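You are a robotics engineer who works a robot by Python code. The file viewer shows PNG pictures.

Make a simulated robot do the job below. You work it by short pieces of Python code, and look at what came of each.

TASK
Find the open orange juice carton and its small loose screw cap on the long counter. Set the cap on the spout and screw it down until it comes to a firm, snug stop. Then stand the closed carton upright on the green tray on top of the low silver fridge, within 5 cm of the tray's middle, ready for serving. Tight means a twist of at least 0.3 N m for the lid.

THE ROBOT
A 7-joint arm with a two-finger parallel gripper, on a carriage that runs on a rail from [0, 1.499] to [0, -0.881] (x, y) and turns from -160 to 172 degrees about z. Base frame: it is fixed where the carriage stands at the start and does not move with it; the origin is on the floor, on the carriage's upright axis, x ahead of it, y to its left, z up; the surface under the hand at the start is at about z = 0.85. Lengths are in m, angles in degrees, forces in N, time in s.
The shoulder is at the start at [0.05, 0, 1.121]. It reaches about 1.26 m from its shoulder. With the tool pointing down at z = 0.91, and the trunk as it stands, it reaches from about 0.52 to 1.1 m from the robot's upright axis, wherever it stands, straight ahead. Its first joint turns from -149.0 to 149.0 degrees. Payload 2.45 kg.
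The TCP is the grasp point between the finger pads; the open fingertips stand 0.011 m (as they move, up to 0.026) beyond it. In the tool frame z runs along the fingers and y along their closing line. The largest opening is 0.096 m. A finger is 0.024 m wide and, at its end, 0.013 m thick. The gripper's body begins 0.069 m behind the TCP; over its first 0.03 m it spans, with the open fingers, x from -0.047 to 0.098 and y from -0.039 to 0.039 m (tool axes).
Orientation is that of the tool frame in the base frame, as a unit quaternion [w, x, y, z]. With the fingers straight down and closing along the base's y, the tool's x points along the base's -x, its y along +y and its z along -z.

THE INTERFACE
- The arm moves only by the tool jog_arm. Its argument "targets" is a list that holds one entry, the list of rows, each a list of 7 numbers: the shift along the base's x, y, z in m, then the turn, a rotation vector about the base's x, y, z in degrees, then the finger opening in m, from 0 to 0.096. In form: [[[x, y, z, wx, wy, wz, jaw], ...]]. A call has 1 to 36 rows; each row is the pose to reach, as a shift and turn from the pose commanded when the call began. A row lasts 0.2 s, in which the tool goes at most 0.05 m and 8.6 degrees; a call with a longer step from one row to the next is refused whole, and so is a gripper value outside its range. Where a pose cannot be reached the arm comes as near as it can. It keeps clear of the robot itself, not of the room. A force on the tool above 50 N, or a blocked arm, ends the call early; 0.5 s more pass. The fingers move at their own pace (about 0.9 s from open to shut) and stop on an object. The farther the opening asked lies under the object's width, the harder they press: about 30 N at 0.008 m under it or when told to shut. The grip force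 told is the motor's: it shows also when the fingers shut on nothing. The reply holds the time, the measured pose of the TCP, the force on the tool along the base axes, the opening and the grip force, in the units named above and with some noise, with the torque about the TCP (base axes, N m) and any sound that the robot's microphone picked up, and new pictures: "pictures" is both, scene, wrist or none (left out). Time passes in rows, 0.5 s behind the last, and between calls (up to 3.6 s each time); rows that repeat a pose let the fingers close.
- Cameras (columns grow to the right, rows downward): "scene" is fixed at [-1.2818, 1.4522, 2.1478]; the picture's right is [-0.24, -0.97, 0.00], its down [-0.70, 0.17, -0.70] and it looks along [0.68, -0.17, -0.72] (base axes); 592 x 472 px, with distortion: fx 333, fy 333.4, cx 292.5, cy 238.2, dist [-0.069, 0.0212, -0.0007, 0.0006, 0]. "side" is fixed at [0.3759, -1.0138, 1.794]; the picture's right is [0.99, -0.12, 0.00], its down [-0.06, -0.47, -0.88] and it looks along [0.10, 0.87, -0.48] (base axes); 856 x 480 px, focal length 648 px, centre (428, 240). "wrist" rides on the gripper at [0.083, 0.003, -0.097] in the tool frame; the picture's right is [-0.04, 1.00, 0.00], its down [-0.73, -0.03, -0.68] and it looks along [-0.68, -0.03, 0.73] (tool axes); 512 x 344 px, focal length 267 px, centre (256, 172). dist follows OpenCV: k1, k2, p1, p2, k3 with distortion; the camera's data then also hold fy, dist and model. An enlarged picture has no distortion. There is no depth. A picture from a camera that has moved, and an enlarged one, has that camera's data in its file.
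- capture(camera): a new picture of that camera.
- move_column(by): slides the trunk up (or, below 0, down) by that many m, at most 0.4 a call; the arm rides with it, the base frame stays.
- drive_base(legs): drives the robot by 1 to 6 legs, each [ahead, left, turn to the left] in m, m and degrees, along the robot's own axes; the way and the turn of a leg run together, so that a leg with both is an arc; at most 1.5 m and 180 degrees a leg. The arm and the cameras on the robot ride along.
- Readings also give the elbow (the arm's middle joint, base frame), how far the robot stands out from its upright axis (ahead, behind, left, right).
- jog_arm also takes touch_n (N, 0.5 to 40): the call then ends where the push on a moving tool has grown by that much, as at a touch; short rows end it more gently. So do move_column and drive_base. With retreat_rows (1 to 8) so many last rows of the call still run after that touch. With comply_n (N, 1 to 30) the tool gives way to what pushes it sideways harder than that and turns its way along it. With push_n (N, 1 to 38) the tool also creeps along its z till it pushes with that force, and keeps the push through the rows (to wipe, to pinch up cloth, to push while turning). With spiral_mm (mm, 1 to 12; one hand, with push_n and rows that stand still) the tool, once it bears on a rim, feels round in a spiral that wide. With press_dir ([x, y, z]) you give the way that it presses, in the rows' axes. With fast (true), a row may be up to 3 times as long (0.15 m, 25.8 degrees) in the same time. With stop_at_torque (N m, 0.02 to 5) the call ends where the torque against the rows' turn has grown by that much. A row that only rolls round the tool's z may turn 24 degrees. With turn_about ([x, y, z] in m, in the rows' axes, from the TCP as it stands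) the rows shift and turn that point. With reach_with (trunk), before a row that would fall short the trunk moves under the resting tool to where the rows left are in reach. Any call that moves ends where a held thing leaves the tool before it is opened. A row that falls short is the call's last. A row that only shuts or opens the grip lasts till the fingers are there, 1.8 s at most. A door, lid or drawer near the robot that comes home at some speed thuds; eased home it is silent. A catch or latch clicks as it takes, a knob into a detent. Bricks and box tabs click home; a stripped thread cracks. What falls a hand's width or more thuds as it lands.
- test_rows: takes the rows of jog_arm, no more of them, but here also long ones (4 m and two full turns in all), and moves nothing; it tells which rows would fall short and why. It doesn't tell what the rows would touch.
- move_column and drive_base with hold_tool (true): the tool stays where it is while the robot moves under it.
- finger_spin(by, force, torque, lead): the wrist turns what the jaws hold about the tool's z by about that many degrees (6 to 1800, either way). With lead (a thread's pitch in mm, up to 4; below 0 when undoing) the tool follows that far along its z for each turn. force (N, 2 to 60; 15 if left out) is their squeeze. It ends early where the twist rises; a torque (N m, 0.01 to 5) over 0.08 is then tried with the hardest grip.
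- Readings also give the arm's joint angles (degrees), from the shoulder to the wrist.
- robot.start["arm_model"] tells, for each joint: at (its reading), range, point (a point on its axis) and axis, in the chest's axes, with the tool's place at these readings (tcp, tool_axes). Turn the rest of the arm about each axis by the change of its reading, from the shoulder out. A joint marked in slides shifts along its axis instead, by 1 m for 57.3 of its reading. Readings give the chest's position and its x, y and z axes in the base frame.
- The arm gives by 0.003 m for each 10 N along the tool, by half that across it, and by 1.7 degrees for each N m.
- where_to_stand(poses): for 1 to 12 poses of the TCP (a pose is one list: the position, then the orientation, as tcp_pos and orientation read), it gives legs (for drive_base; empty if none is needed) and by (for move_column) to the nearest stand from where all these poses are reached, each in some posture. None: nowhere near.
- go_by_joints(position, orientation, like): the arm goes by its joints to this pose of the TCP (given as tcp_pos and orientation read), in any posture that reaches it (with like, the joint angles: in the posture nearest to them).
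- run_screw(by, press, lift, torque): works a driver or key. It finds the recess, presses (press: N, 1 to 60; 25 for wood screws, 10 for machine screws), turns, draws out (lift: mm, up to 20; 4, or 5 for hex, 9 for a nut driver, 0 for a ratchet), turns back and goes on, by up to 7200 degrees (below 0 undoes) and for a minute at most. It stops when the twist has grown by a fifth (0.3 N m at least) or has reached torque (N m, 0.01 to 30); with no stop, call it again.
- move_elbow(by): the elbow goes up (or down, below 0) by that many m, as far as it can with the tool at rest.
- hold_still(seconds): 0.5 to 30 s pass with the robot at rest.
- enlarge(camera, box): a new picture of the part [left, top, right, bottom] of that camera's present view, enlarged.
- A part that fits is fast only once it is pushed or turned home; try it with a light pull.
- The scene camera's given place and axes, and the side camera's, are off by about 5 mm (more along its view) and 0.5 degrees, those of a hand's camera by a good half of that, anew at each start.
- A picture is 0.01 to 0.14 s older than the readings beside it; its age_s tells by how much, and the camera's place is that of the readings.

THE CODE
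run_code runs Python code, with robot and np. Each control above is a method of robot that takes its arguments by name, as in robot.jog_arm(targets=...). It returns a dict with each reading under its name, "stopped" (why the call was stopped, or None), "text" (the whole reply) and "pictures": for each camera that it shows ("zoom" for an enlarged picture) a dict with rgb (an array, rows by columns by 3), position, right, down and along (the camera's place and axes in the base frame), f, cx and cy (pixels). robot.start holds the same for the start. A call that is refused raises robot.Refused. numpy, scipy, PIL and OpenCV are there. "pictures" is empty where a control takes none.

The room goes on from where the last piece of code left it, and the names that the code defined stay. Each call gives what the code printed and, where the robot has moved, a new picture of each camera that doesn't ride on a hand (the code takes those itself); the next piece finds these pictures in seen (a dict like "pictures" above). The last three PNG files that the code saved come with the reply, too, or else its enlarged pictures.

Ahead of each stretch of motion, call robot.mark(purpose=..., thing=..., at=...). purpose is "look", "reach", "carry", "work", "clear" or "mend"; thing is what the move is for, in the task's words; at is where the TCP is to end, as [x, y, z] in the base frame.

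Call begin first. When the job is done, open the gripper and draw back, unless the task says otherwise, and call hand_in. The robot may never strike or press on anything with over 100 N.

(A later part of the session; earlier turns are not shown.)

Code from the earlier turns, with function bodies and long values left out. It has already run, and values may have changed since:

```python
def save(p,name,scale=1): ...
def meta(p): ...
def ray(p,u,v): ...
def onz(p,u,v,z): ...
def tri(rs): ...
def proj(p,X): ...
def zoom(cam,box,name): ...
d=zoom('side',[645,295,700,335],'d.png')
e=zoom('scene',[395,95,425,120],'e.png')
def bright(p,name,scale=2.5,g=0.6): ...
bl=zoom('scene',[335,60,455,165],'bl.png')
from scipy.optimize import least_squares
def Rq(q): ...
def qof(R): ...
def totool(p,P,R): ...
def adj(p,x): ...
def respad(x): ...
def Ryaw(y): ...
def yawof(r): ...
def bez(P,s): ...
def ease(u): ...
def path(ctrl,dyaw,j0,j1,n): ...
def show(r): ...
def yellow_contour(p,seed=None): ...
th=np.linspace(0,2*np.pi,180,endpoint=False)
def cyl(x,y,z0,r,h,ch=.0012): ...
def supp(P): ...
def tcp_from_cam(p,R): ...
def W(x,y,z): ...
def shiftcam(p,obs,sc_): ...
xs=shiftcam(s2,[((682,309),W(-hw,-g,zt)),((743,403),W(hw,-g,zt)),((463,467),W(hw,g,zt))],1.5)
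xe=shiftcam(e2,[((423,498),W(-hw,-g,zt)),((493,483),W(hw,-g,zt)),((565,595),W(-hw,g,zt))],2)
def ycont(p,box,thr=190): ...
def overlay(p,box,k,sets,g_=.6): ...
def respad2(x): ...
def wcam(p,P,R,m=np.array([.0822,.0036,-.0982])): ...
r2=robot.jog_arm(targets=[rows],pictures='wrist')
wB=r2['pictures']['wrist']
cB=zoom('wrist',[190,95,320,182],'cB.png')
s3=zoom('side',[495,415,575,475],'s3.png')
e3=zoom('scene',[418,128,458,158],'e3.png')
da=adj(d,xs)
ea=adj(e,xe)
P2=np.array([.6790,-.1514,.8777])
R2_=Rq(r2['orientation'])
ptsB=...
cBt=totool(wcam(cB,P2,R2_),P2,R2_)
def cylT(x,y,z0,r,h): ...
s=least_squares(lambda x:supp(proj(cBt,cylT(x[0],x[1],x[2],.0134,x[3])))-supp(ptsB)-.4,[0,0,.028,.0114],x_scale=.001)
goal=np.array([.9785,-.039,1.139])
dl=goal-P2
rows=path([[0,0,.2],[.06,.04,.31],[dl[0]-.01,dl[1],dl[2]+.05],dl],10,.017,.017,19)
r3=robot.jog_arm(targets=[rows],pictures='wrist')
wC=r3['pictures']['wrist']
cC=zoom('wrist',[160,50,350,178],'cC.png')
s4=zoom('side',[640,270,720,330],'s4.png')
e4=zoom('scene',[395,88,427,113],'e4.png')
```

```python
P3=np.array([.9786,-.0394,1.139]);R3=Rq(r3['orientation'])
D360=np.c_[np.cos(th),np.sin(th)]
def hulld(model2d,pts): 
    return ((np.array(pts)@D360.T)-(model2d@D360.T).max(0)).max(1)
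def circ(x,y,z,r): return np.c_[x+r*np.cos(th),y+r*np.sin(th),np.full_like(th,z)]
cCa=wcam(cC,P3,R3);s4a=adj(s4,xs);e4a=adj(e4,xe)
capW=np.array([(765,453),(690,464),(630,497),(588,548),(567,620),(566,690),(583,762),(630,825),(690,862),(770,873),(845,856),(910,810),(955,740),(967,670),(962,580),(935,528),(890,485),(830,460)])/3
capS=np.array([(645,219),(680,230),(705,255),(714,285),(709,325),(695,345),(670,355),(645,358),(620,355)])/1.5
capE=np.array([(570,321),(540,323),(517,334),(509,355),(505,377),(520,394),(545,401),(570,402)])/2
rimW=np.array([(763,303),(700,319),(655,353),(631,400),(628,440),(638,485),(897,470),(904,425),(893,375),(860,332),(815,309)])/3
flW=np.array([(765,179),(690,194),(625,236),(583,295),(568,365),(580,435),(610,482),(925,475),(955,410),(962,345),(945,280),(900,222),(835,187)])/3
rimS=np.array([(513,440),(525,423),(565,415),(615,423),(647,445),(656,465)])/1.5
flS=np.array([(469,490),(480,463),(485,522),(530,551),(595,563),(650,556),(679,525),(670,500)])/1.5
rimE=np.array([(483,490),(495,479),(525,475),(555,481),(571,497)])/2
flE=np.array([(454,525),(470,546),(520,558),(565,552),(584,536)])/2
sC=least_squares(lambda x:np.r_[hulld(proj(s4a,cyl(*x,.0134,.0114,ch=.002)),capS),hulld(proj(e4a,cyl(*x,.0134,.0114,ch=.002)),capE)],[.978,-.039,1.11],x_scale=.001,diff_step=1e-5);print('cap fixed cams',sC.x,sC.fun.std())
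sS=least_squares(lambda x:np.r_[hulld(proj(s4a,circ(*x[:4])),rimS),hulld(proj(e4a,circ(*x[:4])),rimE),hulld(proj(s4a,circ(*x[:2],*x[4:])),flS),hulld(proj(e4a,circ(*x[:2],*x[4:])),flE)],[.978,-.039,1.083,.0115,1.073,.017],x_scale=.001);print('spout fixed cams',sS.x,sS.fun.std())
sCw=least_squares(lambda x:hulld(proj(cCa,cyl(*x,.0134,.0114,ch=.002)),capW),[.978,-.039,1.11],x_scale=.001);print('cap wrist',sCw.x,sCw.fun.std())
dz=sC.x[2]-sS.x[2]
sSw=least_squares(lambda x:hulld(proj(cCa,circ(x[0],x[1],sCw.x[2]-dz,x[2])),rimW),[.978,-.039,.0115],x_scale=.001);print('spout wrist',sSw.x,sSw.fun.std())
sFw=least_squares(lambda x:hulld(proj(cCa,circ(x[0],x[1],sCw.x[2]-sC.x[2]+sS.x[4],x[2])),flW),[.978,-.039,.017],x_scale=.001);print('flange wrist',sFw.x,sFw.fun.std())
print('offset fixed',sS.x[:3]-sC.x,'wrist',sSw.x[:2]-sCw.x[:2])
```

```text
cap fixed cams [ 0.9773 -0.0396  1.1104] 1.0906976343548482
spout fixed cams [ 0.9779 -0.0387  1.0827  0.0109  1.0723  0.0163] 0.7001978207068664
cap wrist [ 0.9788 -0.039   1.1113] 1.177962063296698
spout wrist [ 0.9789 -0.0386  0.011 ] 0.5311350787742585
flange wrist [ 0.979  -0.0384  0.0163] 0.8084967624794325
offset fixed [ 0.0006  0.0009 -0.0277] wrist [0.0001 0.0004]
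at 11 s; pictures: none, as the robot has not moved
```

```python
robot.mark(purpose='carry',thing='screw cap onto the spout',at=[.9789,-.0388,1.106])
zs=[-.005,-.01,-.015,-.02,-.0235,-.026]+list(-.026-.0012*np.arange(1,11))
rows=[[.0003*min(1,(i+1)/3),.0006*min(1,(i+1)/3),float(z),0,0,0,.017] for i,z in enumerate(zs)]
r4=robot.jog_arm(targets=[rows],touch_n=4,pictures='wrist');show(r4)
def look():
    global cD,s5,e5
    cD=zoom('wrist',[160,70,350,198],'cD.png');bright(cD,'cD.png',2,.7);print(cD['position'])
    s5=zoom('side',[640,280,720,340],'s5.png');bright(s5,'s5.png',1.5,.6)
    e5=zoom('scene',[395,90,427,115],'e5.png');bright(e5,'e5.png',2,.6)
look()
```

```text
time: 14.5
tcp_pos: [0.9807, -0.0403, 1.1061]
orientation: [0.002, 0.819, -0.574, 0.001]
force: [0.1, 0.3, 1.1]
torque: [-0.01, 0.13, -0.03]
finger_gap: 0.0271
finger_force: 29.3
joint angles: [2.4, 102.3, 12.7, 15.5, -0.2, -102.3, -112.5]
elbow: [0.8822, -0.0342, 1.3026]
joints allow a turn about the tool's z of: [280.0, -60.0]
trunk travel left (down, up): [-0.626, 0.084]
robot x, y, heading: [-0.0002, 0.0003, 0.1]
stands out: [1.024, 0.219, 1.709, 1.091]
chest position: [0.0001, 0.0004, 1.121]
chest axes: [[1.0, 0.0, 0.0], [0.0, 1.0, 0.0], [0.0, 0.0, 1.0]]
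stopped in row 13: the force on the tool changed by as much as was asked; the commanded pose now lies on the row's line, as far along as the tool got
yaw/tilt [109.9503   0.0377  -0.2534]
cD.png 718.0 258.7 274.1 (344, 512, 3)
[ 1.0042 -0.1167  1.204 ]
s5.png 5185.6 -1588.0 -320.0 (480, 856, 3)
e5.png 4962.3 -1502.6 2294.5 (476, 592, 3)
at 14 s; pictures: scene, side, cD.png, s5.png, e5.png
```

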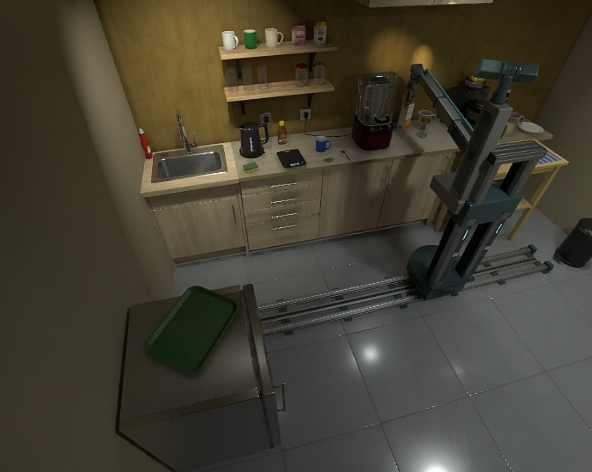

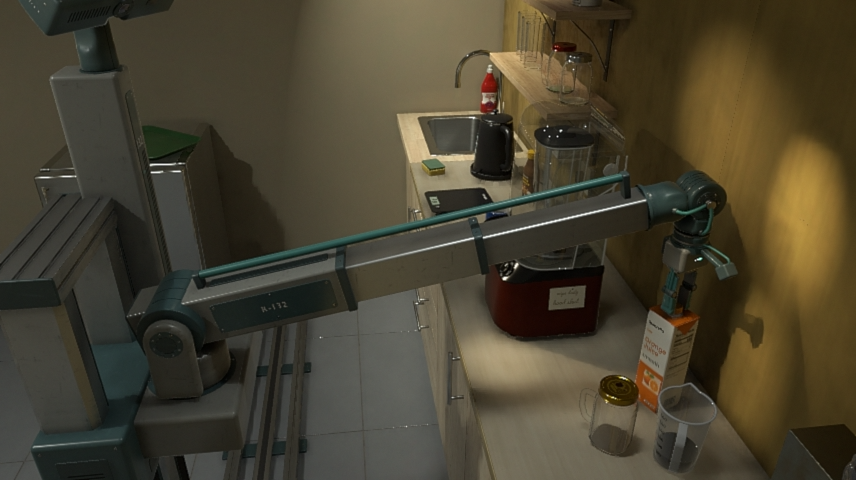

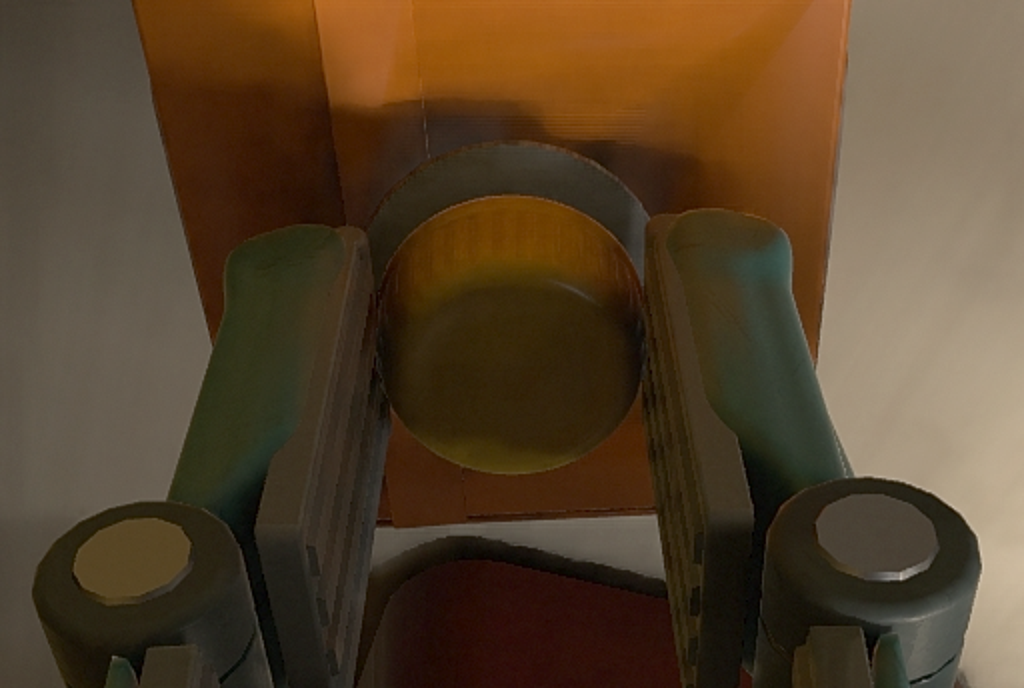

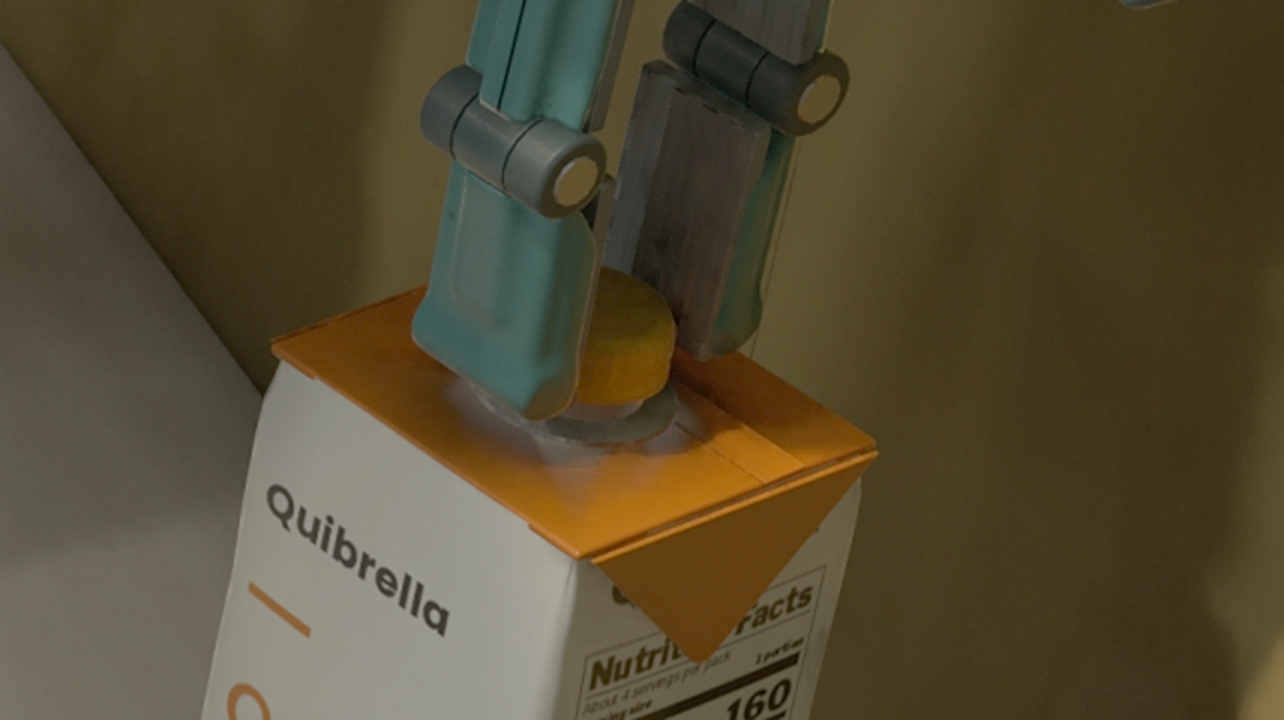

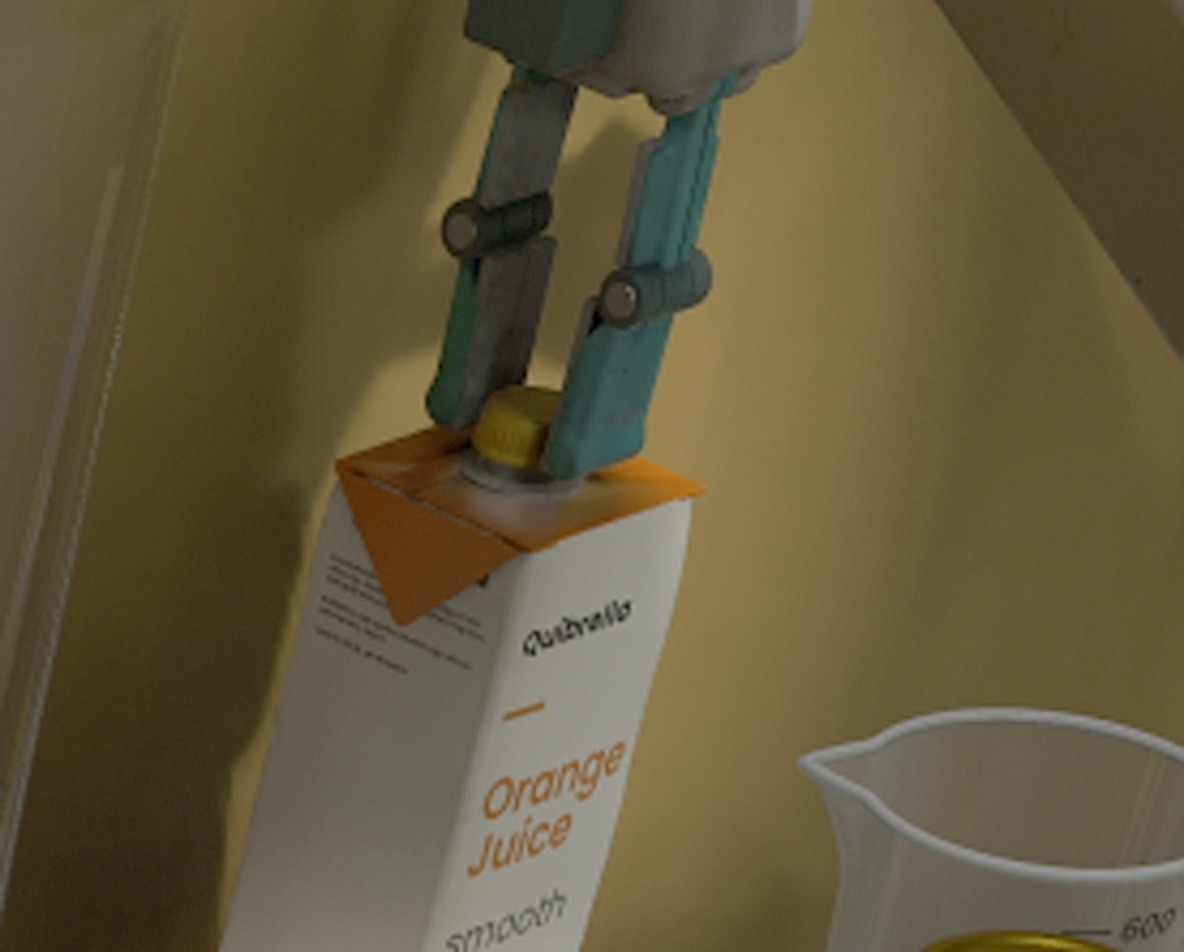

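```python
robot.mark(purpose='work',thing='screw the cap down on the spout',at=[.979,-.039,1.104])
angs=np.cumsum([6,12]+[16]*12+[10])
rows=[[0,0,0,0,0,-float(a_),.017] for a_ in angs];print(angs)
r5=robot.jog_arm(targets=[rows],push_n=9,stop_at_torque=.35,pictures='wrist');show(r5)
look()
```

```text
[  6  18  34  50  66  82  98 114 130 146 162 178 194 210 220]
time: 18.1
tcp_pos: [0.9789, -0.0389, 1.1041]
orientation: [0.003, 0.819, 0.574, 0.005]
force: [1.9, 1.5, 7.7]
torque: [-0.07, -0.21, 0.03]
finger_gap: 0.0271
finger_force: 29.2
joint angles: [2.5, 102.1, 12.9, 15.2, 0.1, -101.5, 107.5]
elbow: [0.8798, -0.0343, 1.297]
joints allow a turn about the tool's z of: [60.0, -280.0]
trunk travel left (down, up): [-0.626, 0.084]
robot x, y, heading: [-0.0002, 0.0003, 0.1]
stands out: [1.031, 0.218, 1.709, 1.091]
chest position: [-0.0004, 0.0006, 1.1211]
chest axes: [[1.0, 0.0001, 0.0005], [-0.0001, 1.0, -0.0002], [-0.0005, 0.0002, 1.0]]
yaw/tilt [-109.95     -0.6664    0.0473]
cD.png 718.0 258.7 274.1 (344, 512, 3)
[1.0092 0.0374 1.2018]
s5.png 5185.6 -1588.0 -320.0 (480, 856, 3)
e5.png 4962.3 -1502.6 2294.5 (476, 592, 3)
at 18 s; pictures: scene, side, cD.png, s5.png, e5.png
```

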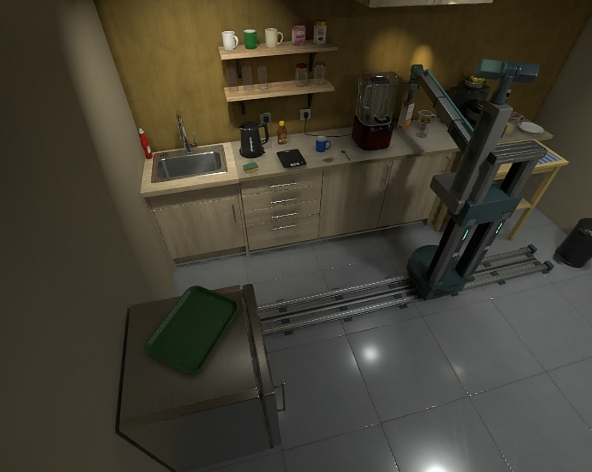

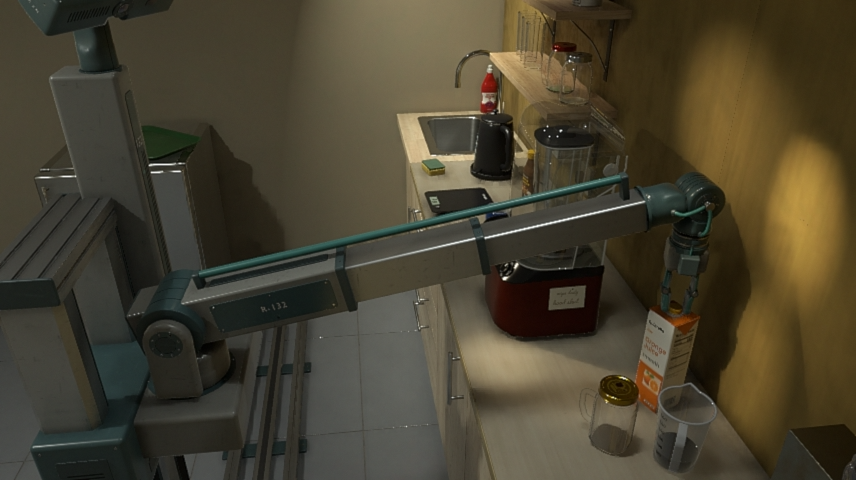

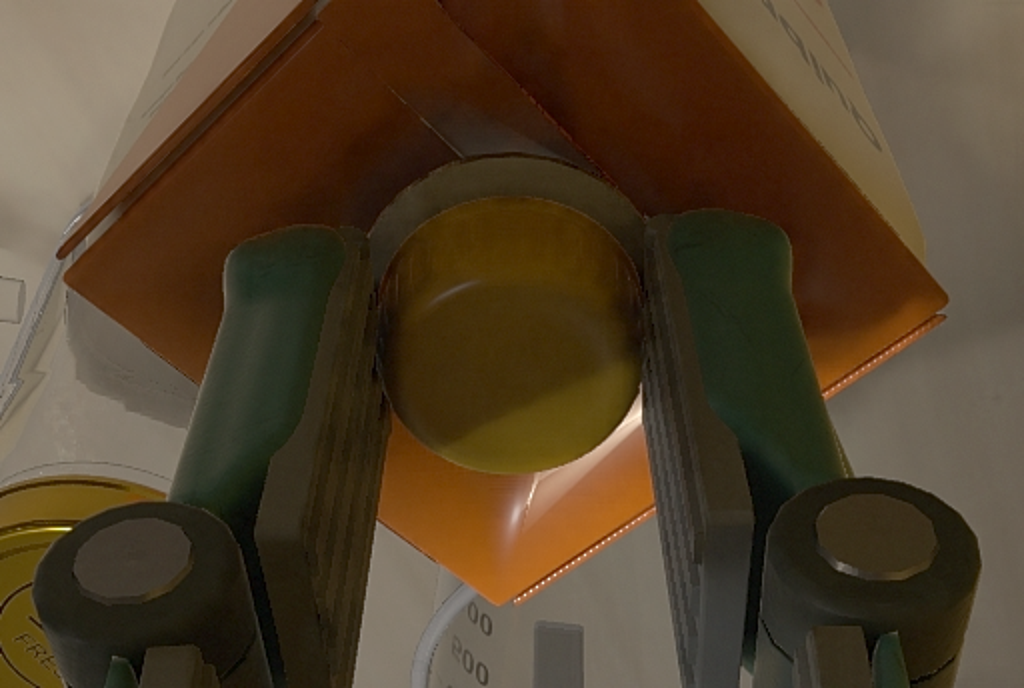

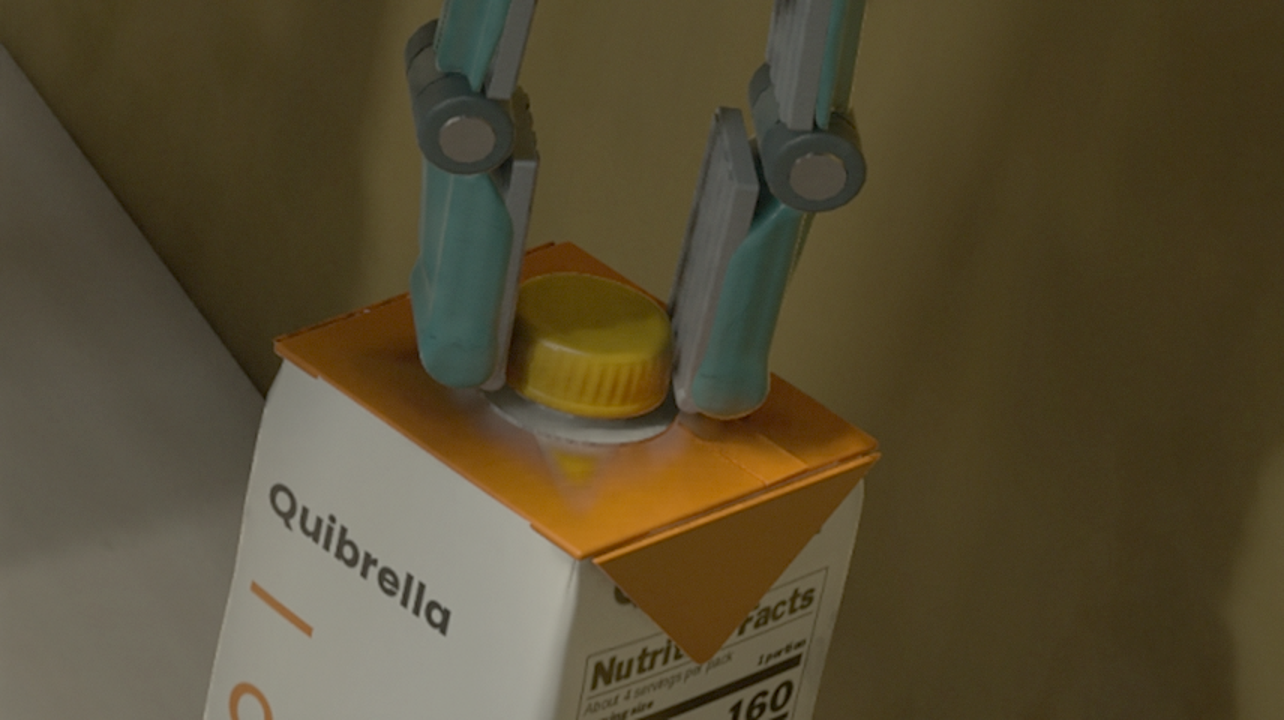

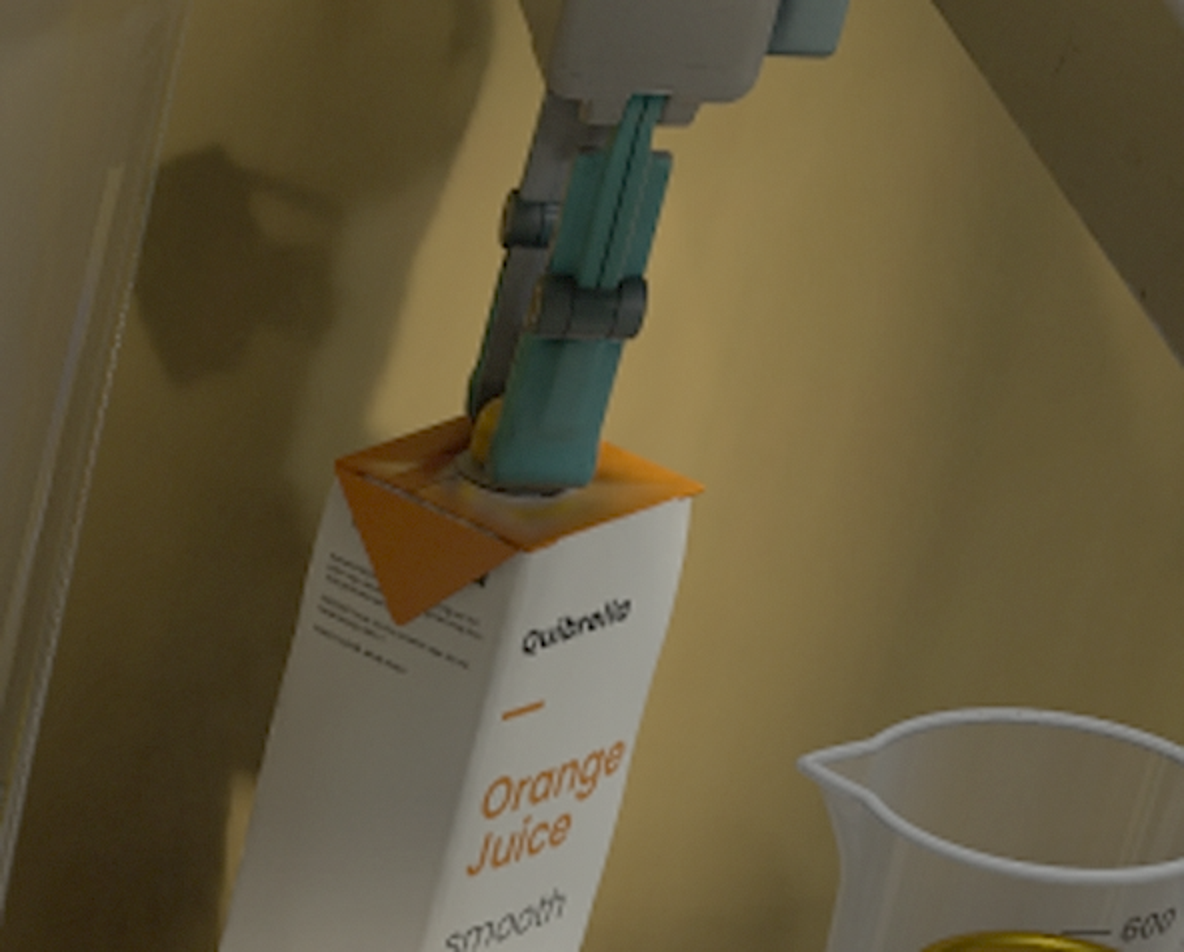

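```python
robot.mark(purpose='work',thing='screw the cap down on the spout',at=[.979,-.039,1.104])
up=.0023
rows=[[0,0,up,0,0,0,.017],[0,0,up,0,0,0,.038]]
rows+=[[0,0,up,0,0,float(a_),.038] for a_ in np.cumsum([12]+[23]*8+[16,8])]
rows+=[[0,0,up,0,0,220.,.038],[0,0,up,0,0,220.,.015]]
r6=robot.jog_arm(targets=[rows],pictures='wrist');show(r6)
look()
```

```text
time: 22.3
tcp_pos: [0.9805, -0.0414, 1.1021]
orientation: [-0.001, 0.819, -0.574, 0.0]
force: [1.3, -0.6, 0.2]
mean force: [0.21, 0.19, 0.26]
torque: [-0.01, -0.03, -0.03]
finger_gap: 0.0268
finger_force: 30.1
joint angles: [2.5, 102.0, 13.1, 15.1, 0.1, -102.0, -112.5]
elbow: [0.8839, -0.0352, 1.3007]
joints allow a turn about the tool's z of: [280.0, -60.0]
trunk travel left (down, up): [-0.626, 0.084]
robot x, y, heading: [-0.0002, 0.0003, 0.1]
stands out: [1.024, 0.218, 1.709, 1.091]
chest position: [0.0002, 0.0004, 1.1211]
chest axes: [[1.0, 0.0, -0.0001], [0.0, 1.0, 0.0], [0.0001, 0.0, 1.0]]
yaw/tilt [109.9503  -0.0658   0.0938]
cD.png 718.0 258.7 274.1 (344, 512, 3)
[ 1.005  -0.1189  1.1998]
s5.png 5185.6 -1588.0 -320.0 (480, 856, 3)
e5.png 4962.3 -1502.6 2294.5 (476, 592, 3)
at 22 s; pictures: scene, side, cD.png, s5.png, e5.png
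```

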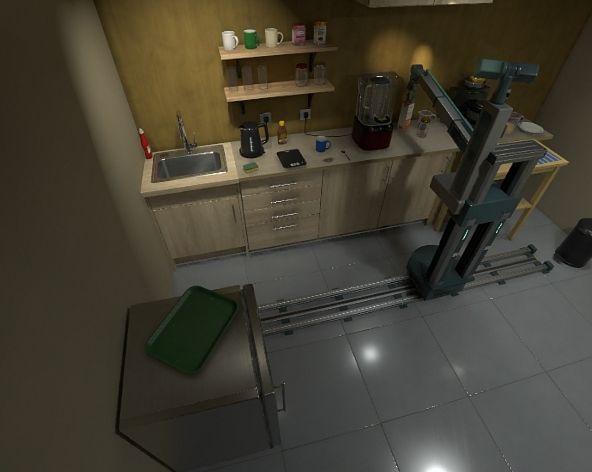

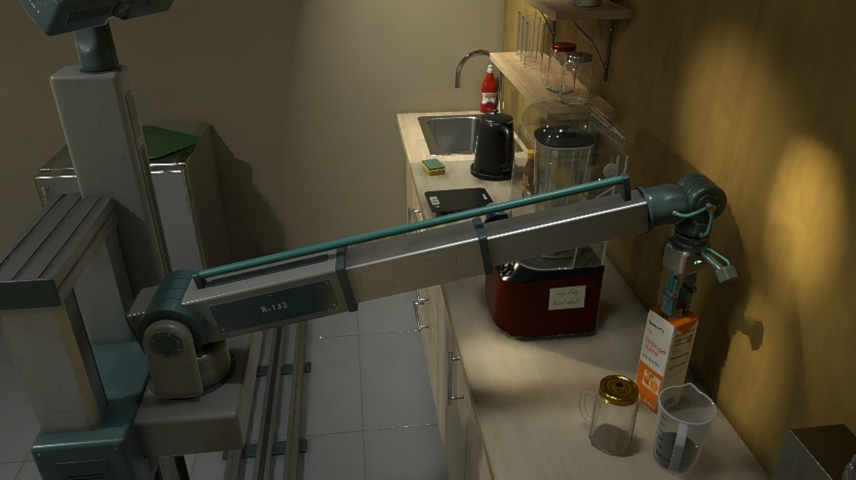

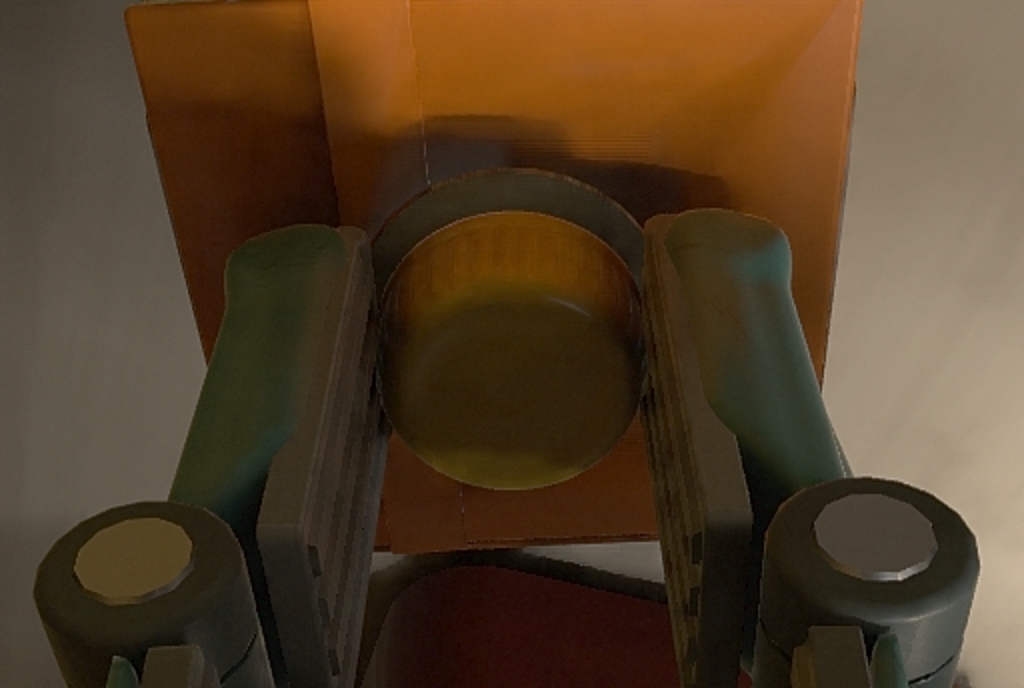

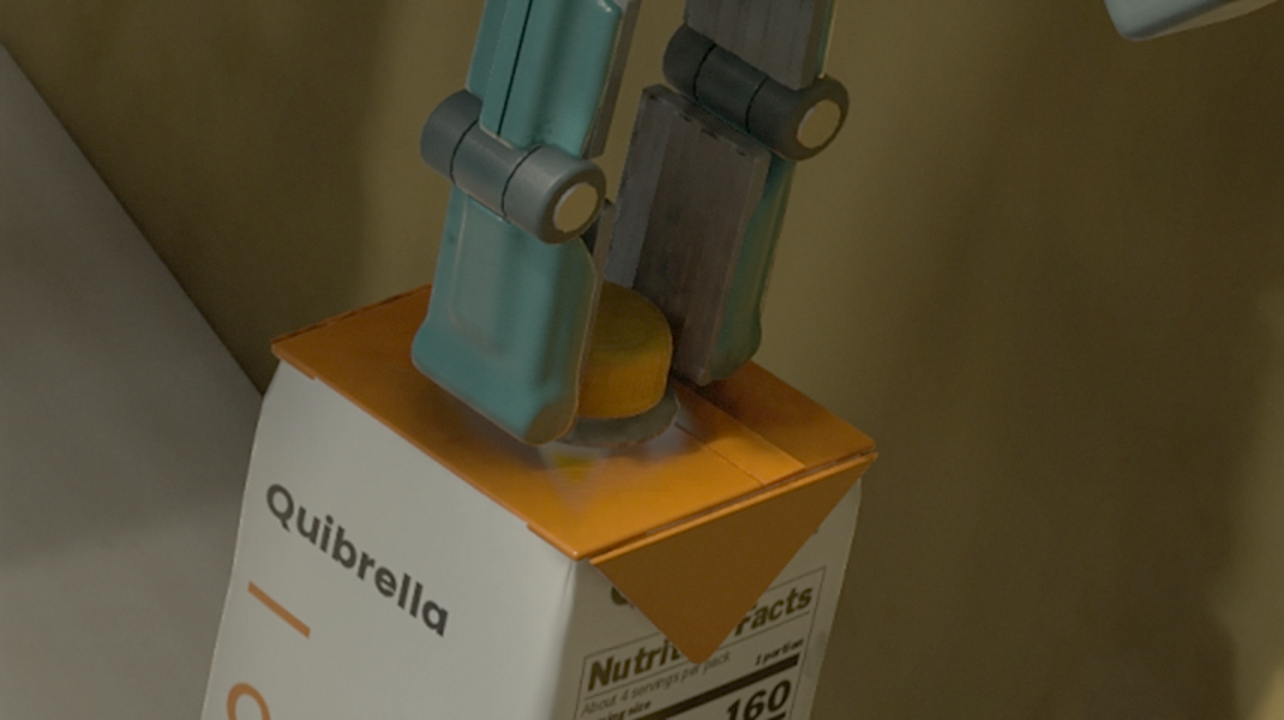

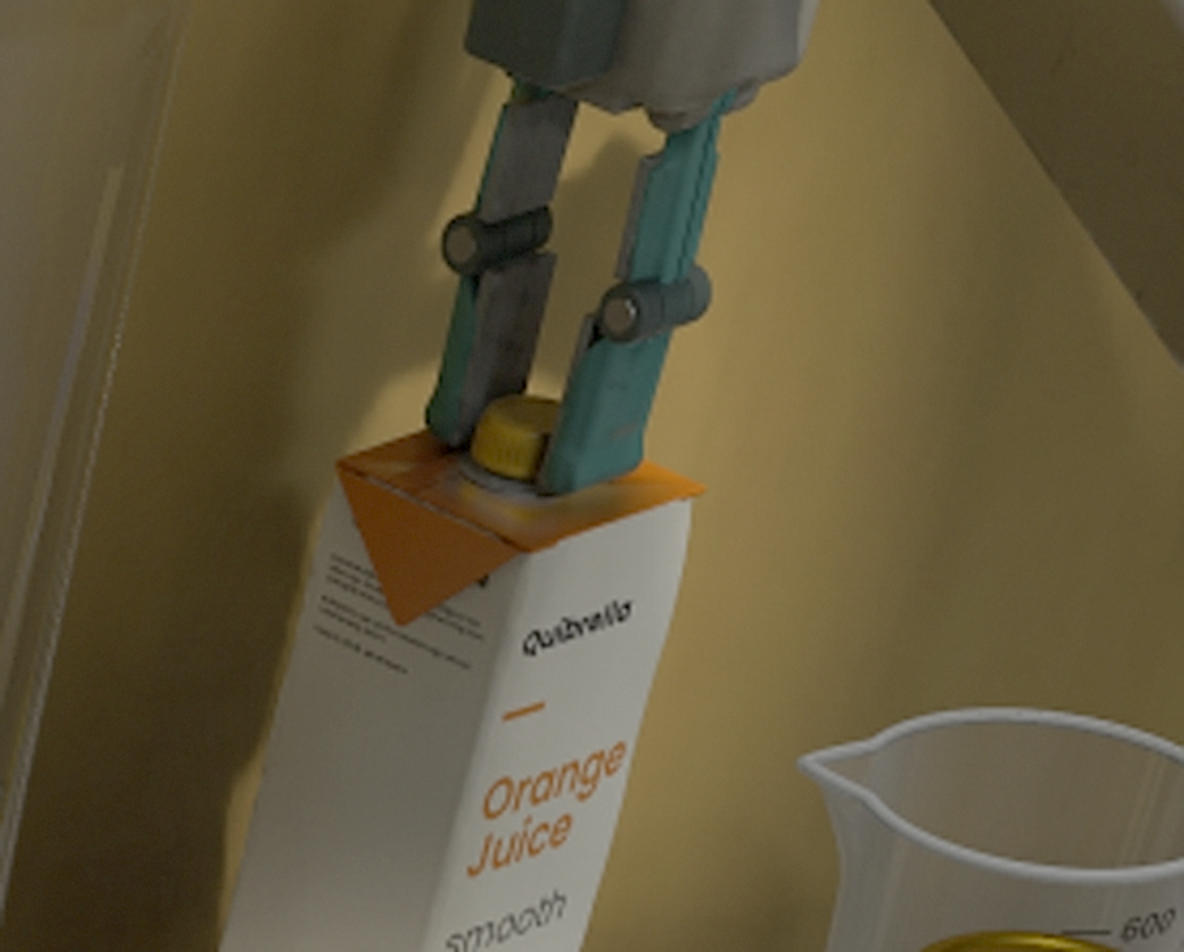

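```python
robot.mark(purpose='work',thing='screw the cap down on the spout',at=[.979,-.039,1.100])
angs=np.cumsum([5,9]+[12]*16+[9,5])
rows=[[0,0,0,0,0,-float(a_),.015] for a_ in angs];print(angs)
r7=robot.jog_arm(targets=[rows],push_n=12,stop_at_torque=.2,pictures='wrist');show(r7)
look()
```

```text
[  5  14  26  38  50  62  74  86  98 110 122 134 146 158 170 182 194 206
 215 220]
time: 24.0
tcp_pos: [0.9783, -0.0418, 1.102]
orientation: [0.002, -0.579, 0.815, -0.002]
force: [1.2, -1.0, 3.3]
torque: [0.0, 0.01, -0.02]
finger_gap: 0.0268
finger_force: 29.9
joint angles: [2.5, 102.0, 13.1, 15.0, -0.1, -101.8, -73.3]
elbow: [0.881, -0.0376, 1.2953]
joints allow a turn about the tool's z of: [240.0, -90.0]
trunk travel left (down, up): [-0.626, 0.084]
robot x, y, heading: [-0.0002, 0.0003, 0.1]
stands out: [1.021, 0.218, 1.709, 1.091]
chest position: [-0.0003, 0.0003, 1.1209]
chest axes: [[1.0, 0.0, 0.0004], [0.0, 1.0, 0.0001], [-0.0004, -0.0001, 1.0]]
stopped in row 6: the torque grew by the amount asked; the commanded pose is now the measured one
yaw/tilt [70.7821 -0.3197 -0.0541]
cD.png 718.0 258.7 274.1 (344, 512, 3)
[ 0.949  -0.1178  1.1989]
s5.png 5185.6 -1588.0 -320.0 (480, 856, 3)
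e5.png 4962.3 -1502.6 2294.5 (476, 592, 3)
at 24 s; pictures: scene, side, cD.png, s5.png, e5.png
```

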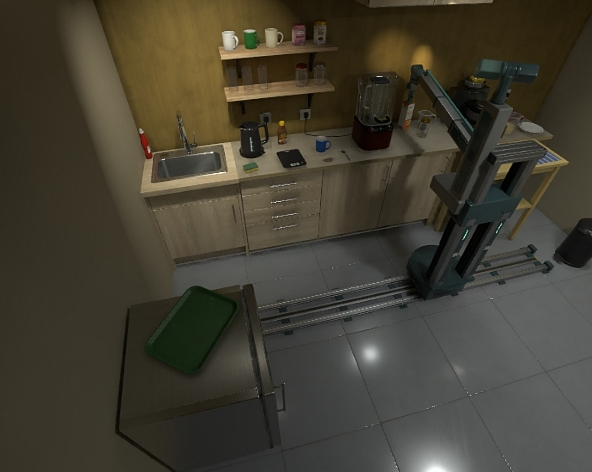

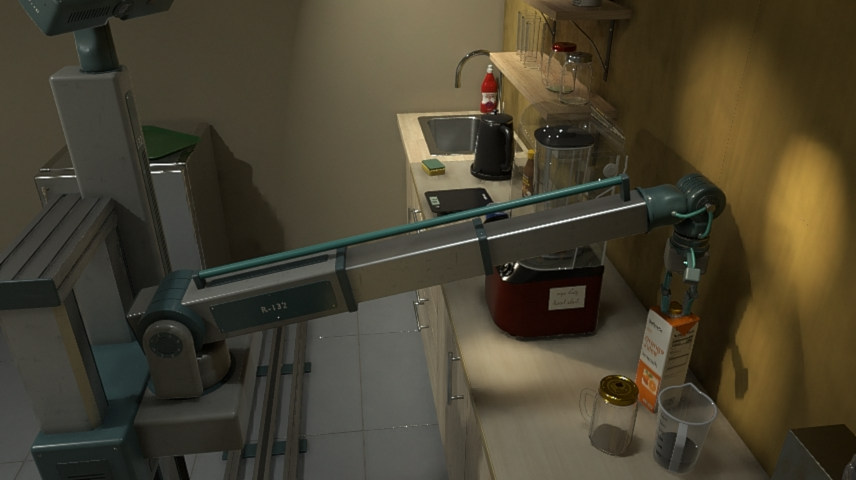

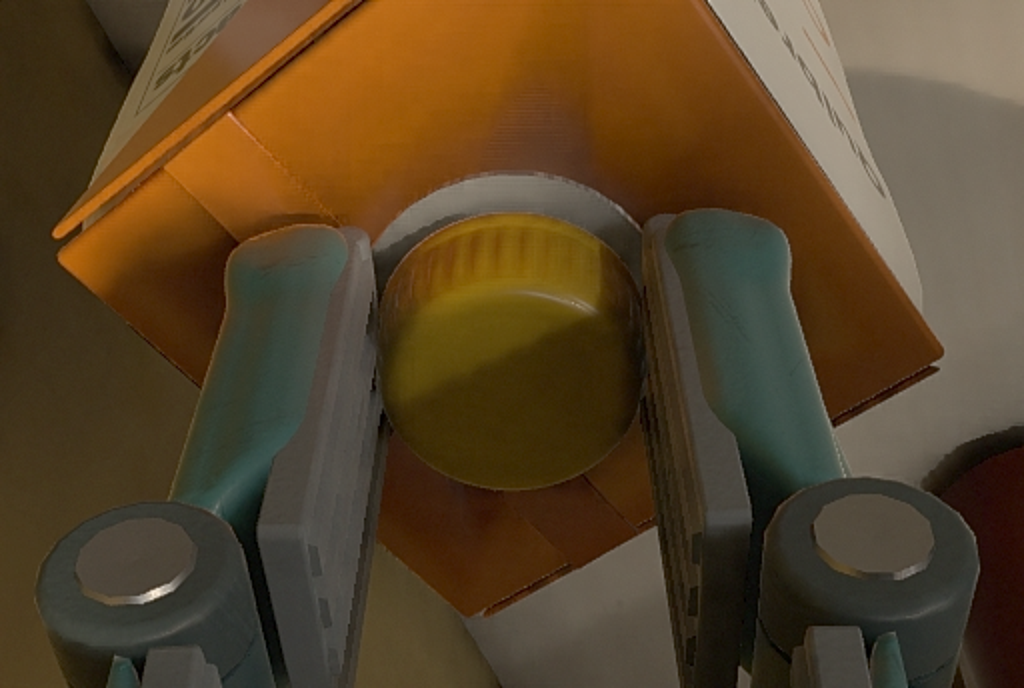

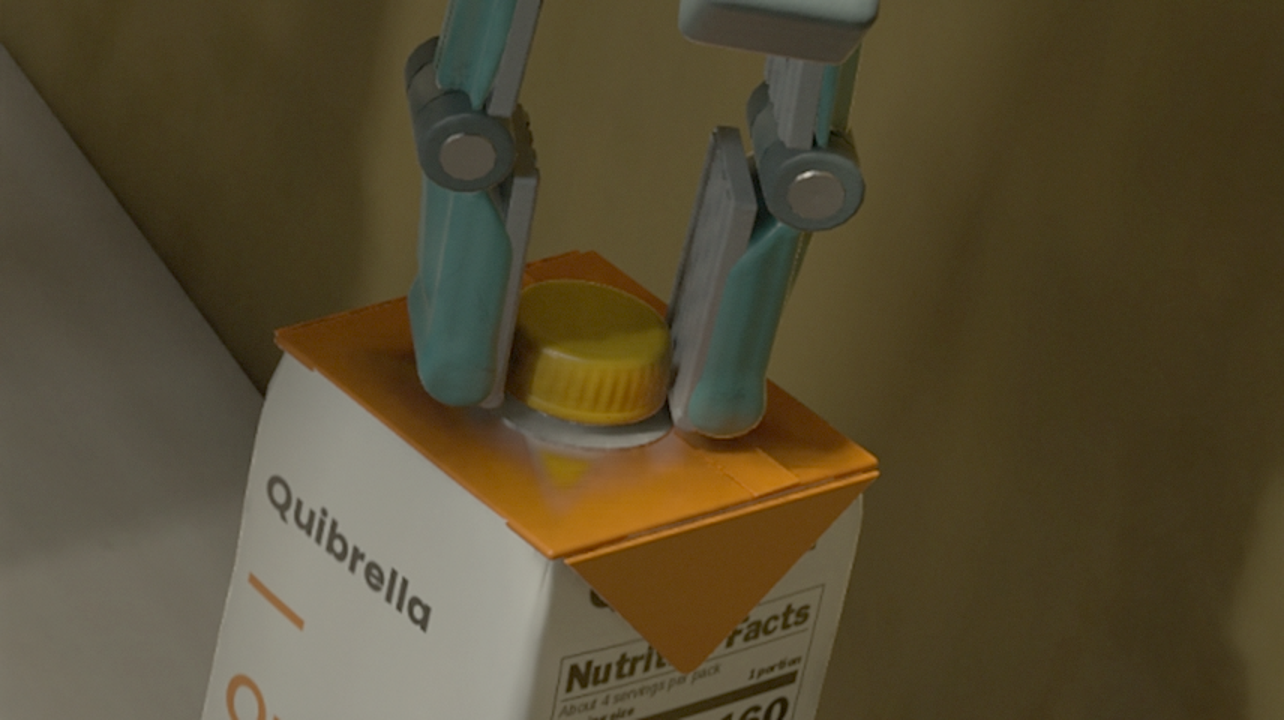

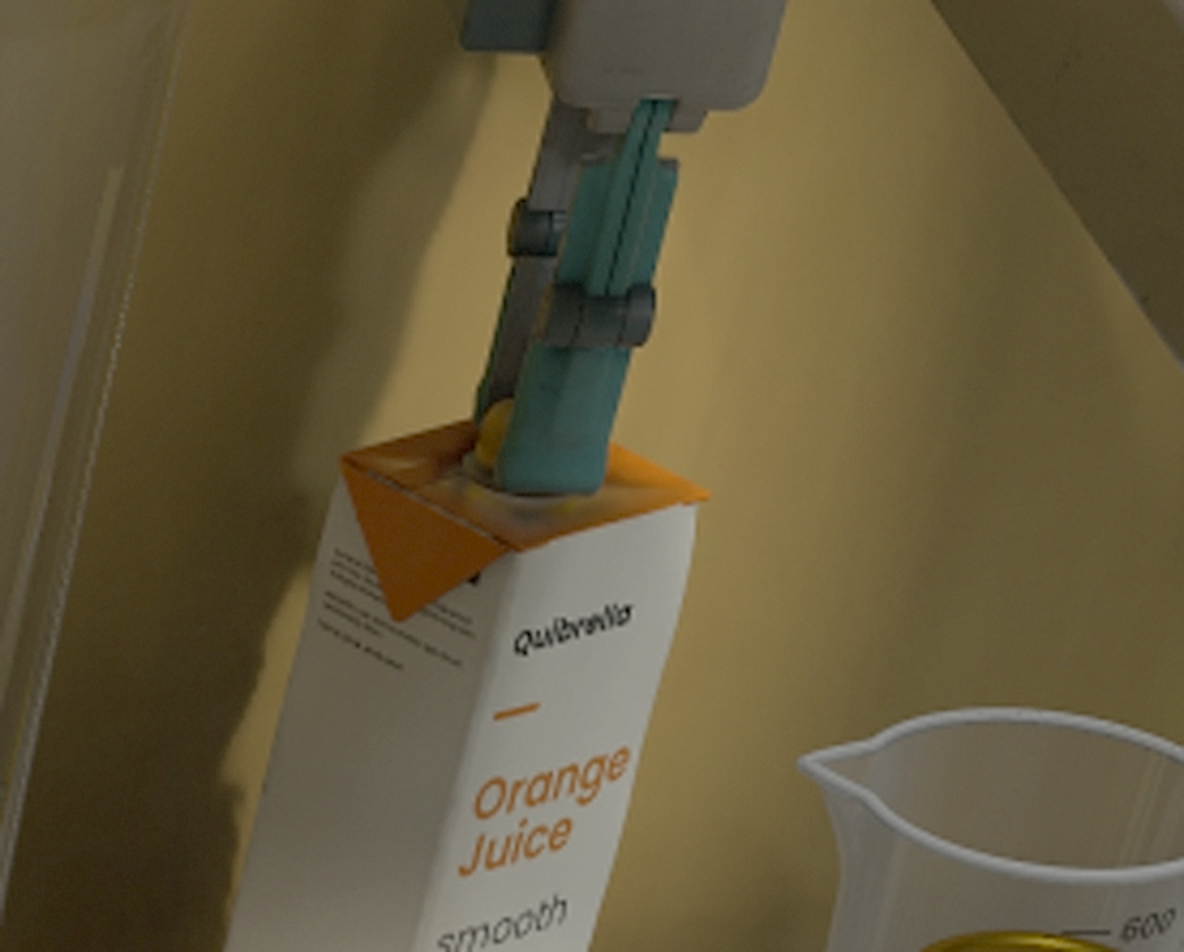

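```python
robot.mark(purpose='work',thing='tighten the cap to a firm, snug stop',at=[.979,-.040,1.101])
angs=[0,0,0]+list(1.5*np.arange(1,17))
rows=[[0,0,0,0,0,-float(a_),.015] for a_ in angs]
r8=robot.jog_arm(targets=[rows],push_n=28,stop_at_torque=.45,pictures='wrist');show(r8)
look()
```

```text
time: 29.8
tcp_pos: [0.977, -0.0424, 1.098]
orientation: [0.004, -0.407, 0.913, -0.003]
force: [-0.5, -0.5, 26.0]
torque: [-0.03, 0.02, 0.3]
finger_gap: 0.0273
finger_force: 29.9
joint angles: [2.5, 101.7, 13.1, 14.9, 0.0, -101.4, -50.7]
elbow: [0.8821, -0.0367, 1.294]
joints allow a turn about the tool's z of: [220.0, -120.0]
trunk travel left (down, up): [-0.626, 0.084]
robot x, y, heading: [-0.0002, 0.0003, 0.1]
stands out: [1.022, 0.218, 1.709, 1.091]
chest position: [-0.0031, 0.0007, 1.1209]
chest axes: [[1.0, 0.0, 0.0024], [0.0, 1.0, 0.0], [-0.0024, 0.0, 1.0]]
yaw/tilt [48.0524 -0.5588 -0.1274]
cD.png 718.0 258.7 274.1 (344, 512, 3)
[ 0.9193 -0.1006  1.1956]
s5.png 5185.6 -1588.0 -320.0 (480, 856, 3)
e5.png 4962.3 -1502.6 2294.5 (476, 592, 3)
at 30 s; pictures: scene, side, cD.png, s5.png, e5.png
```

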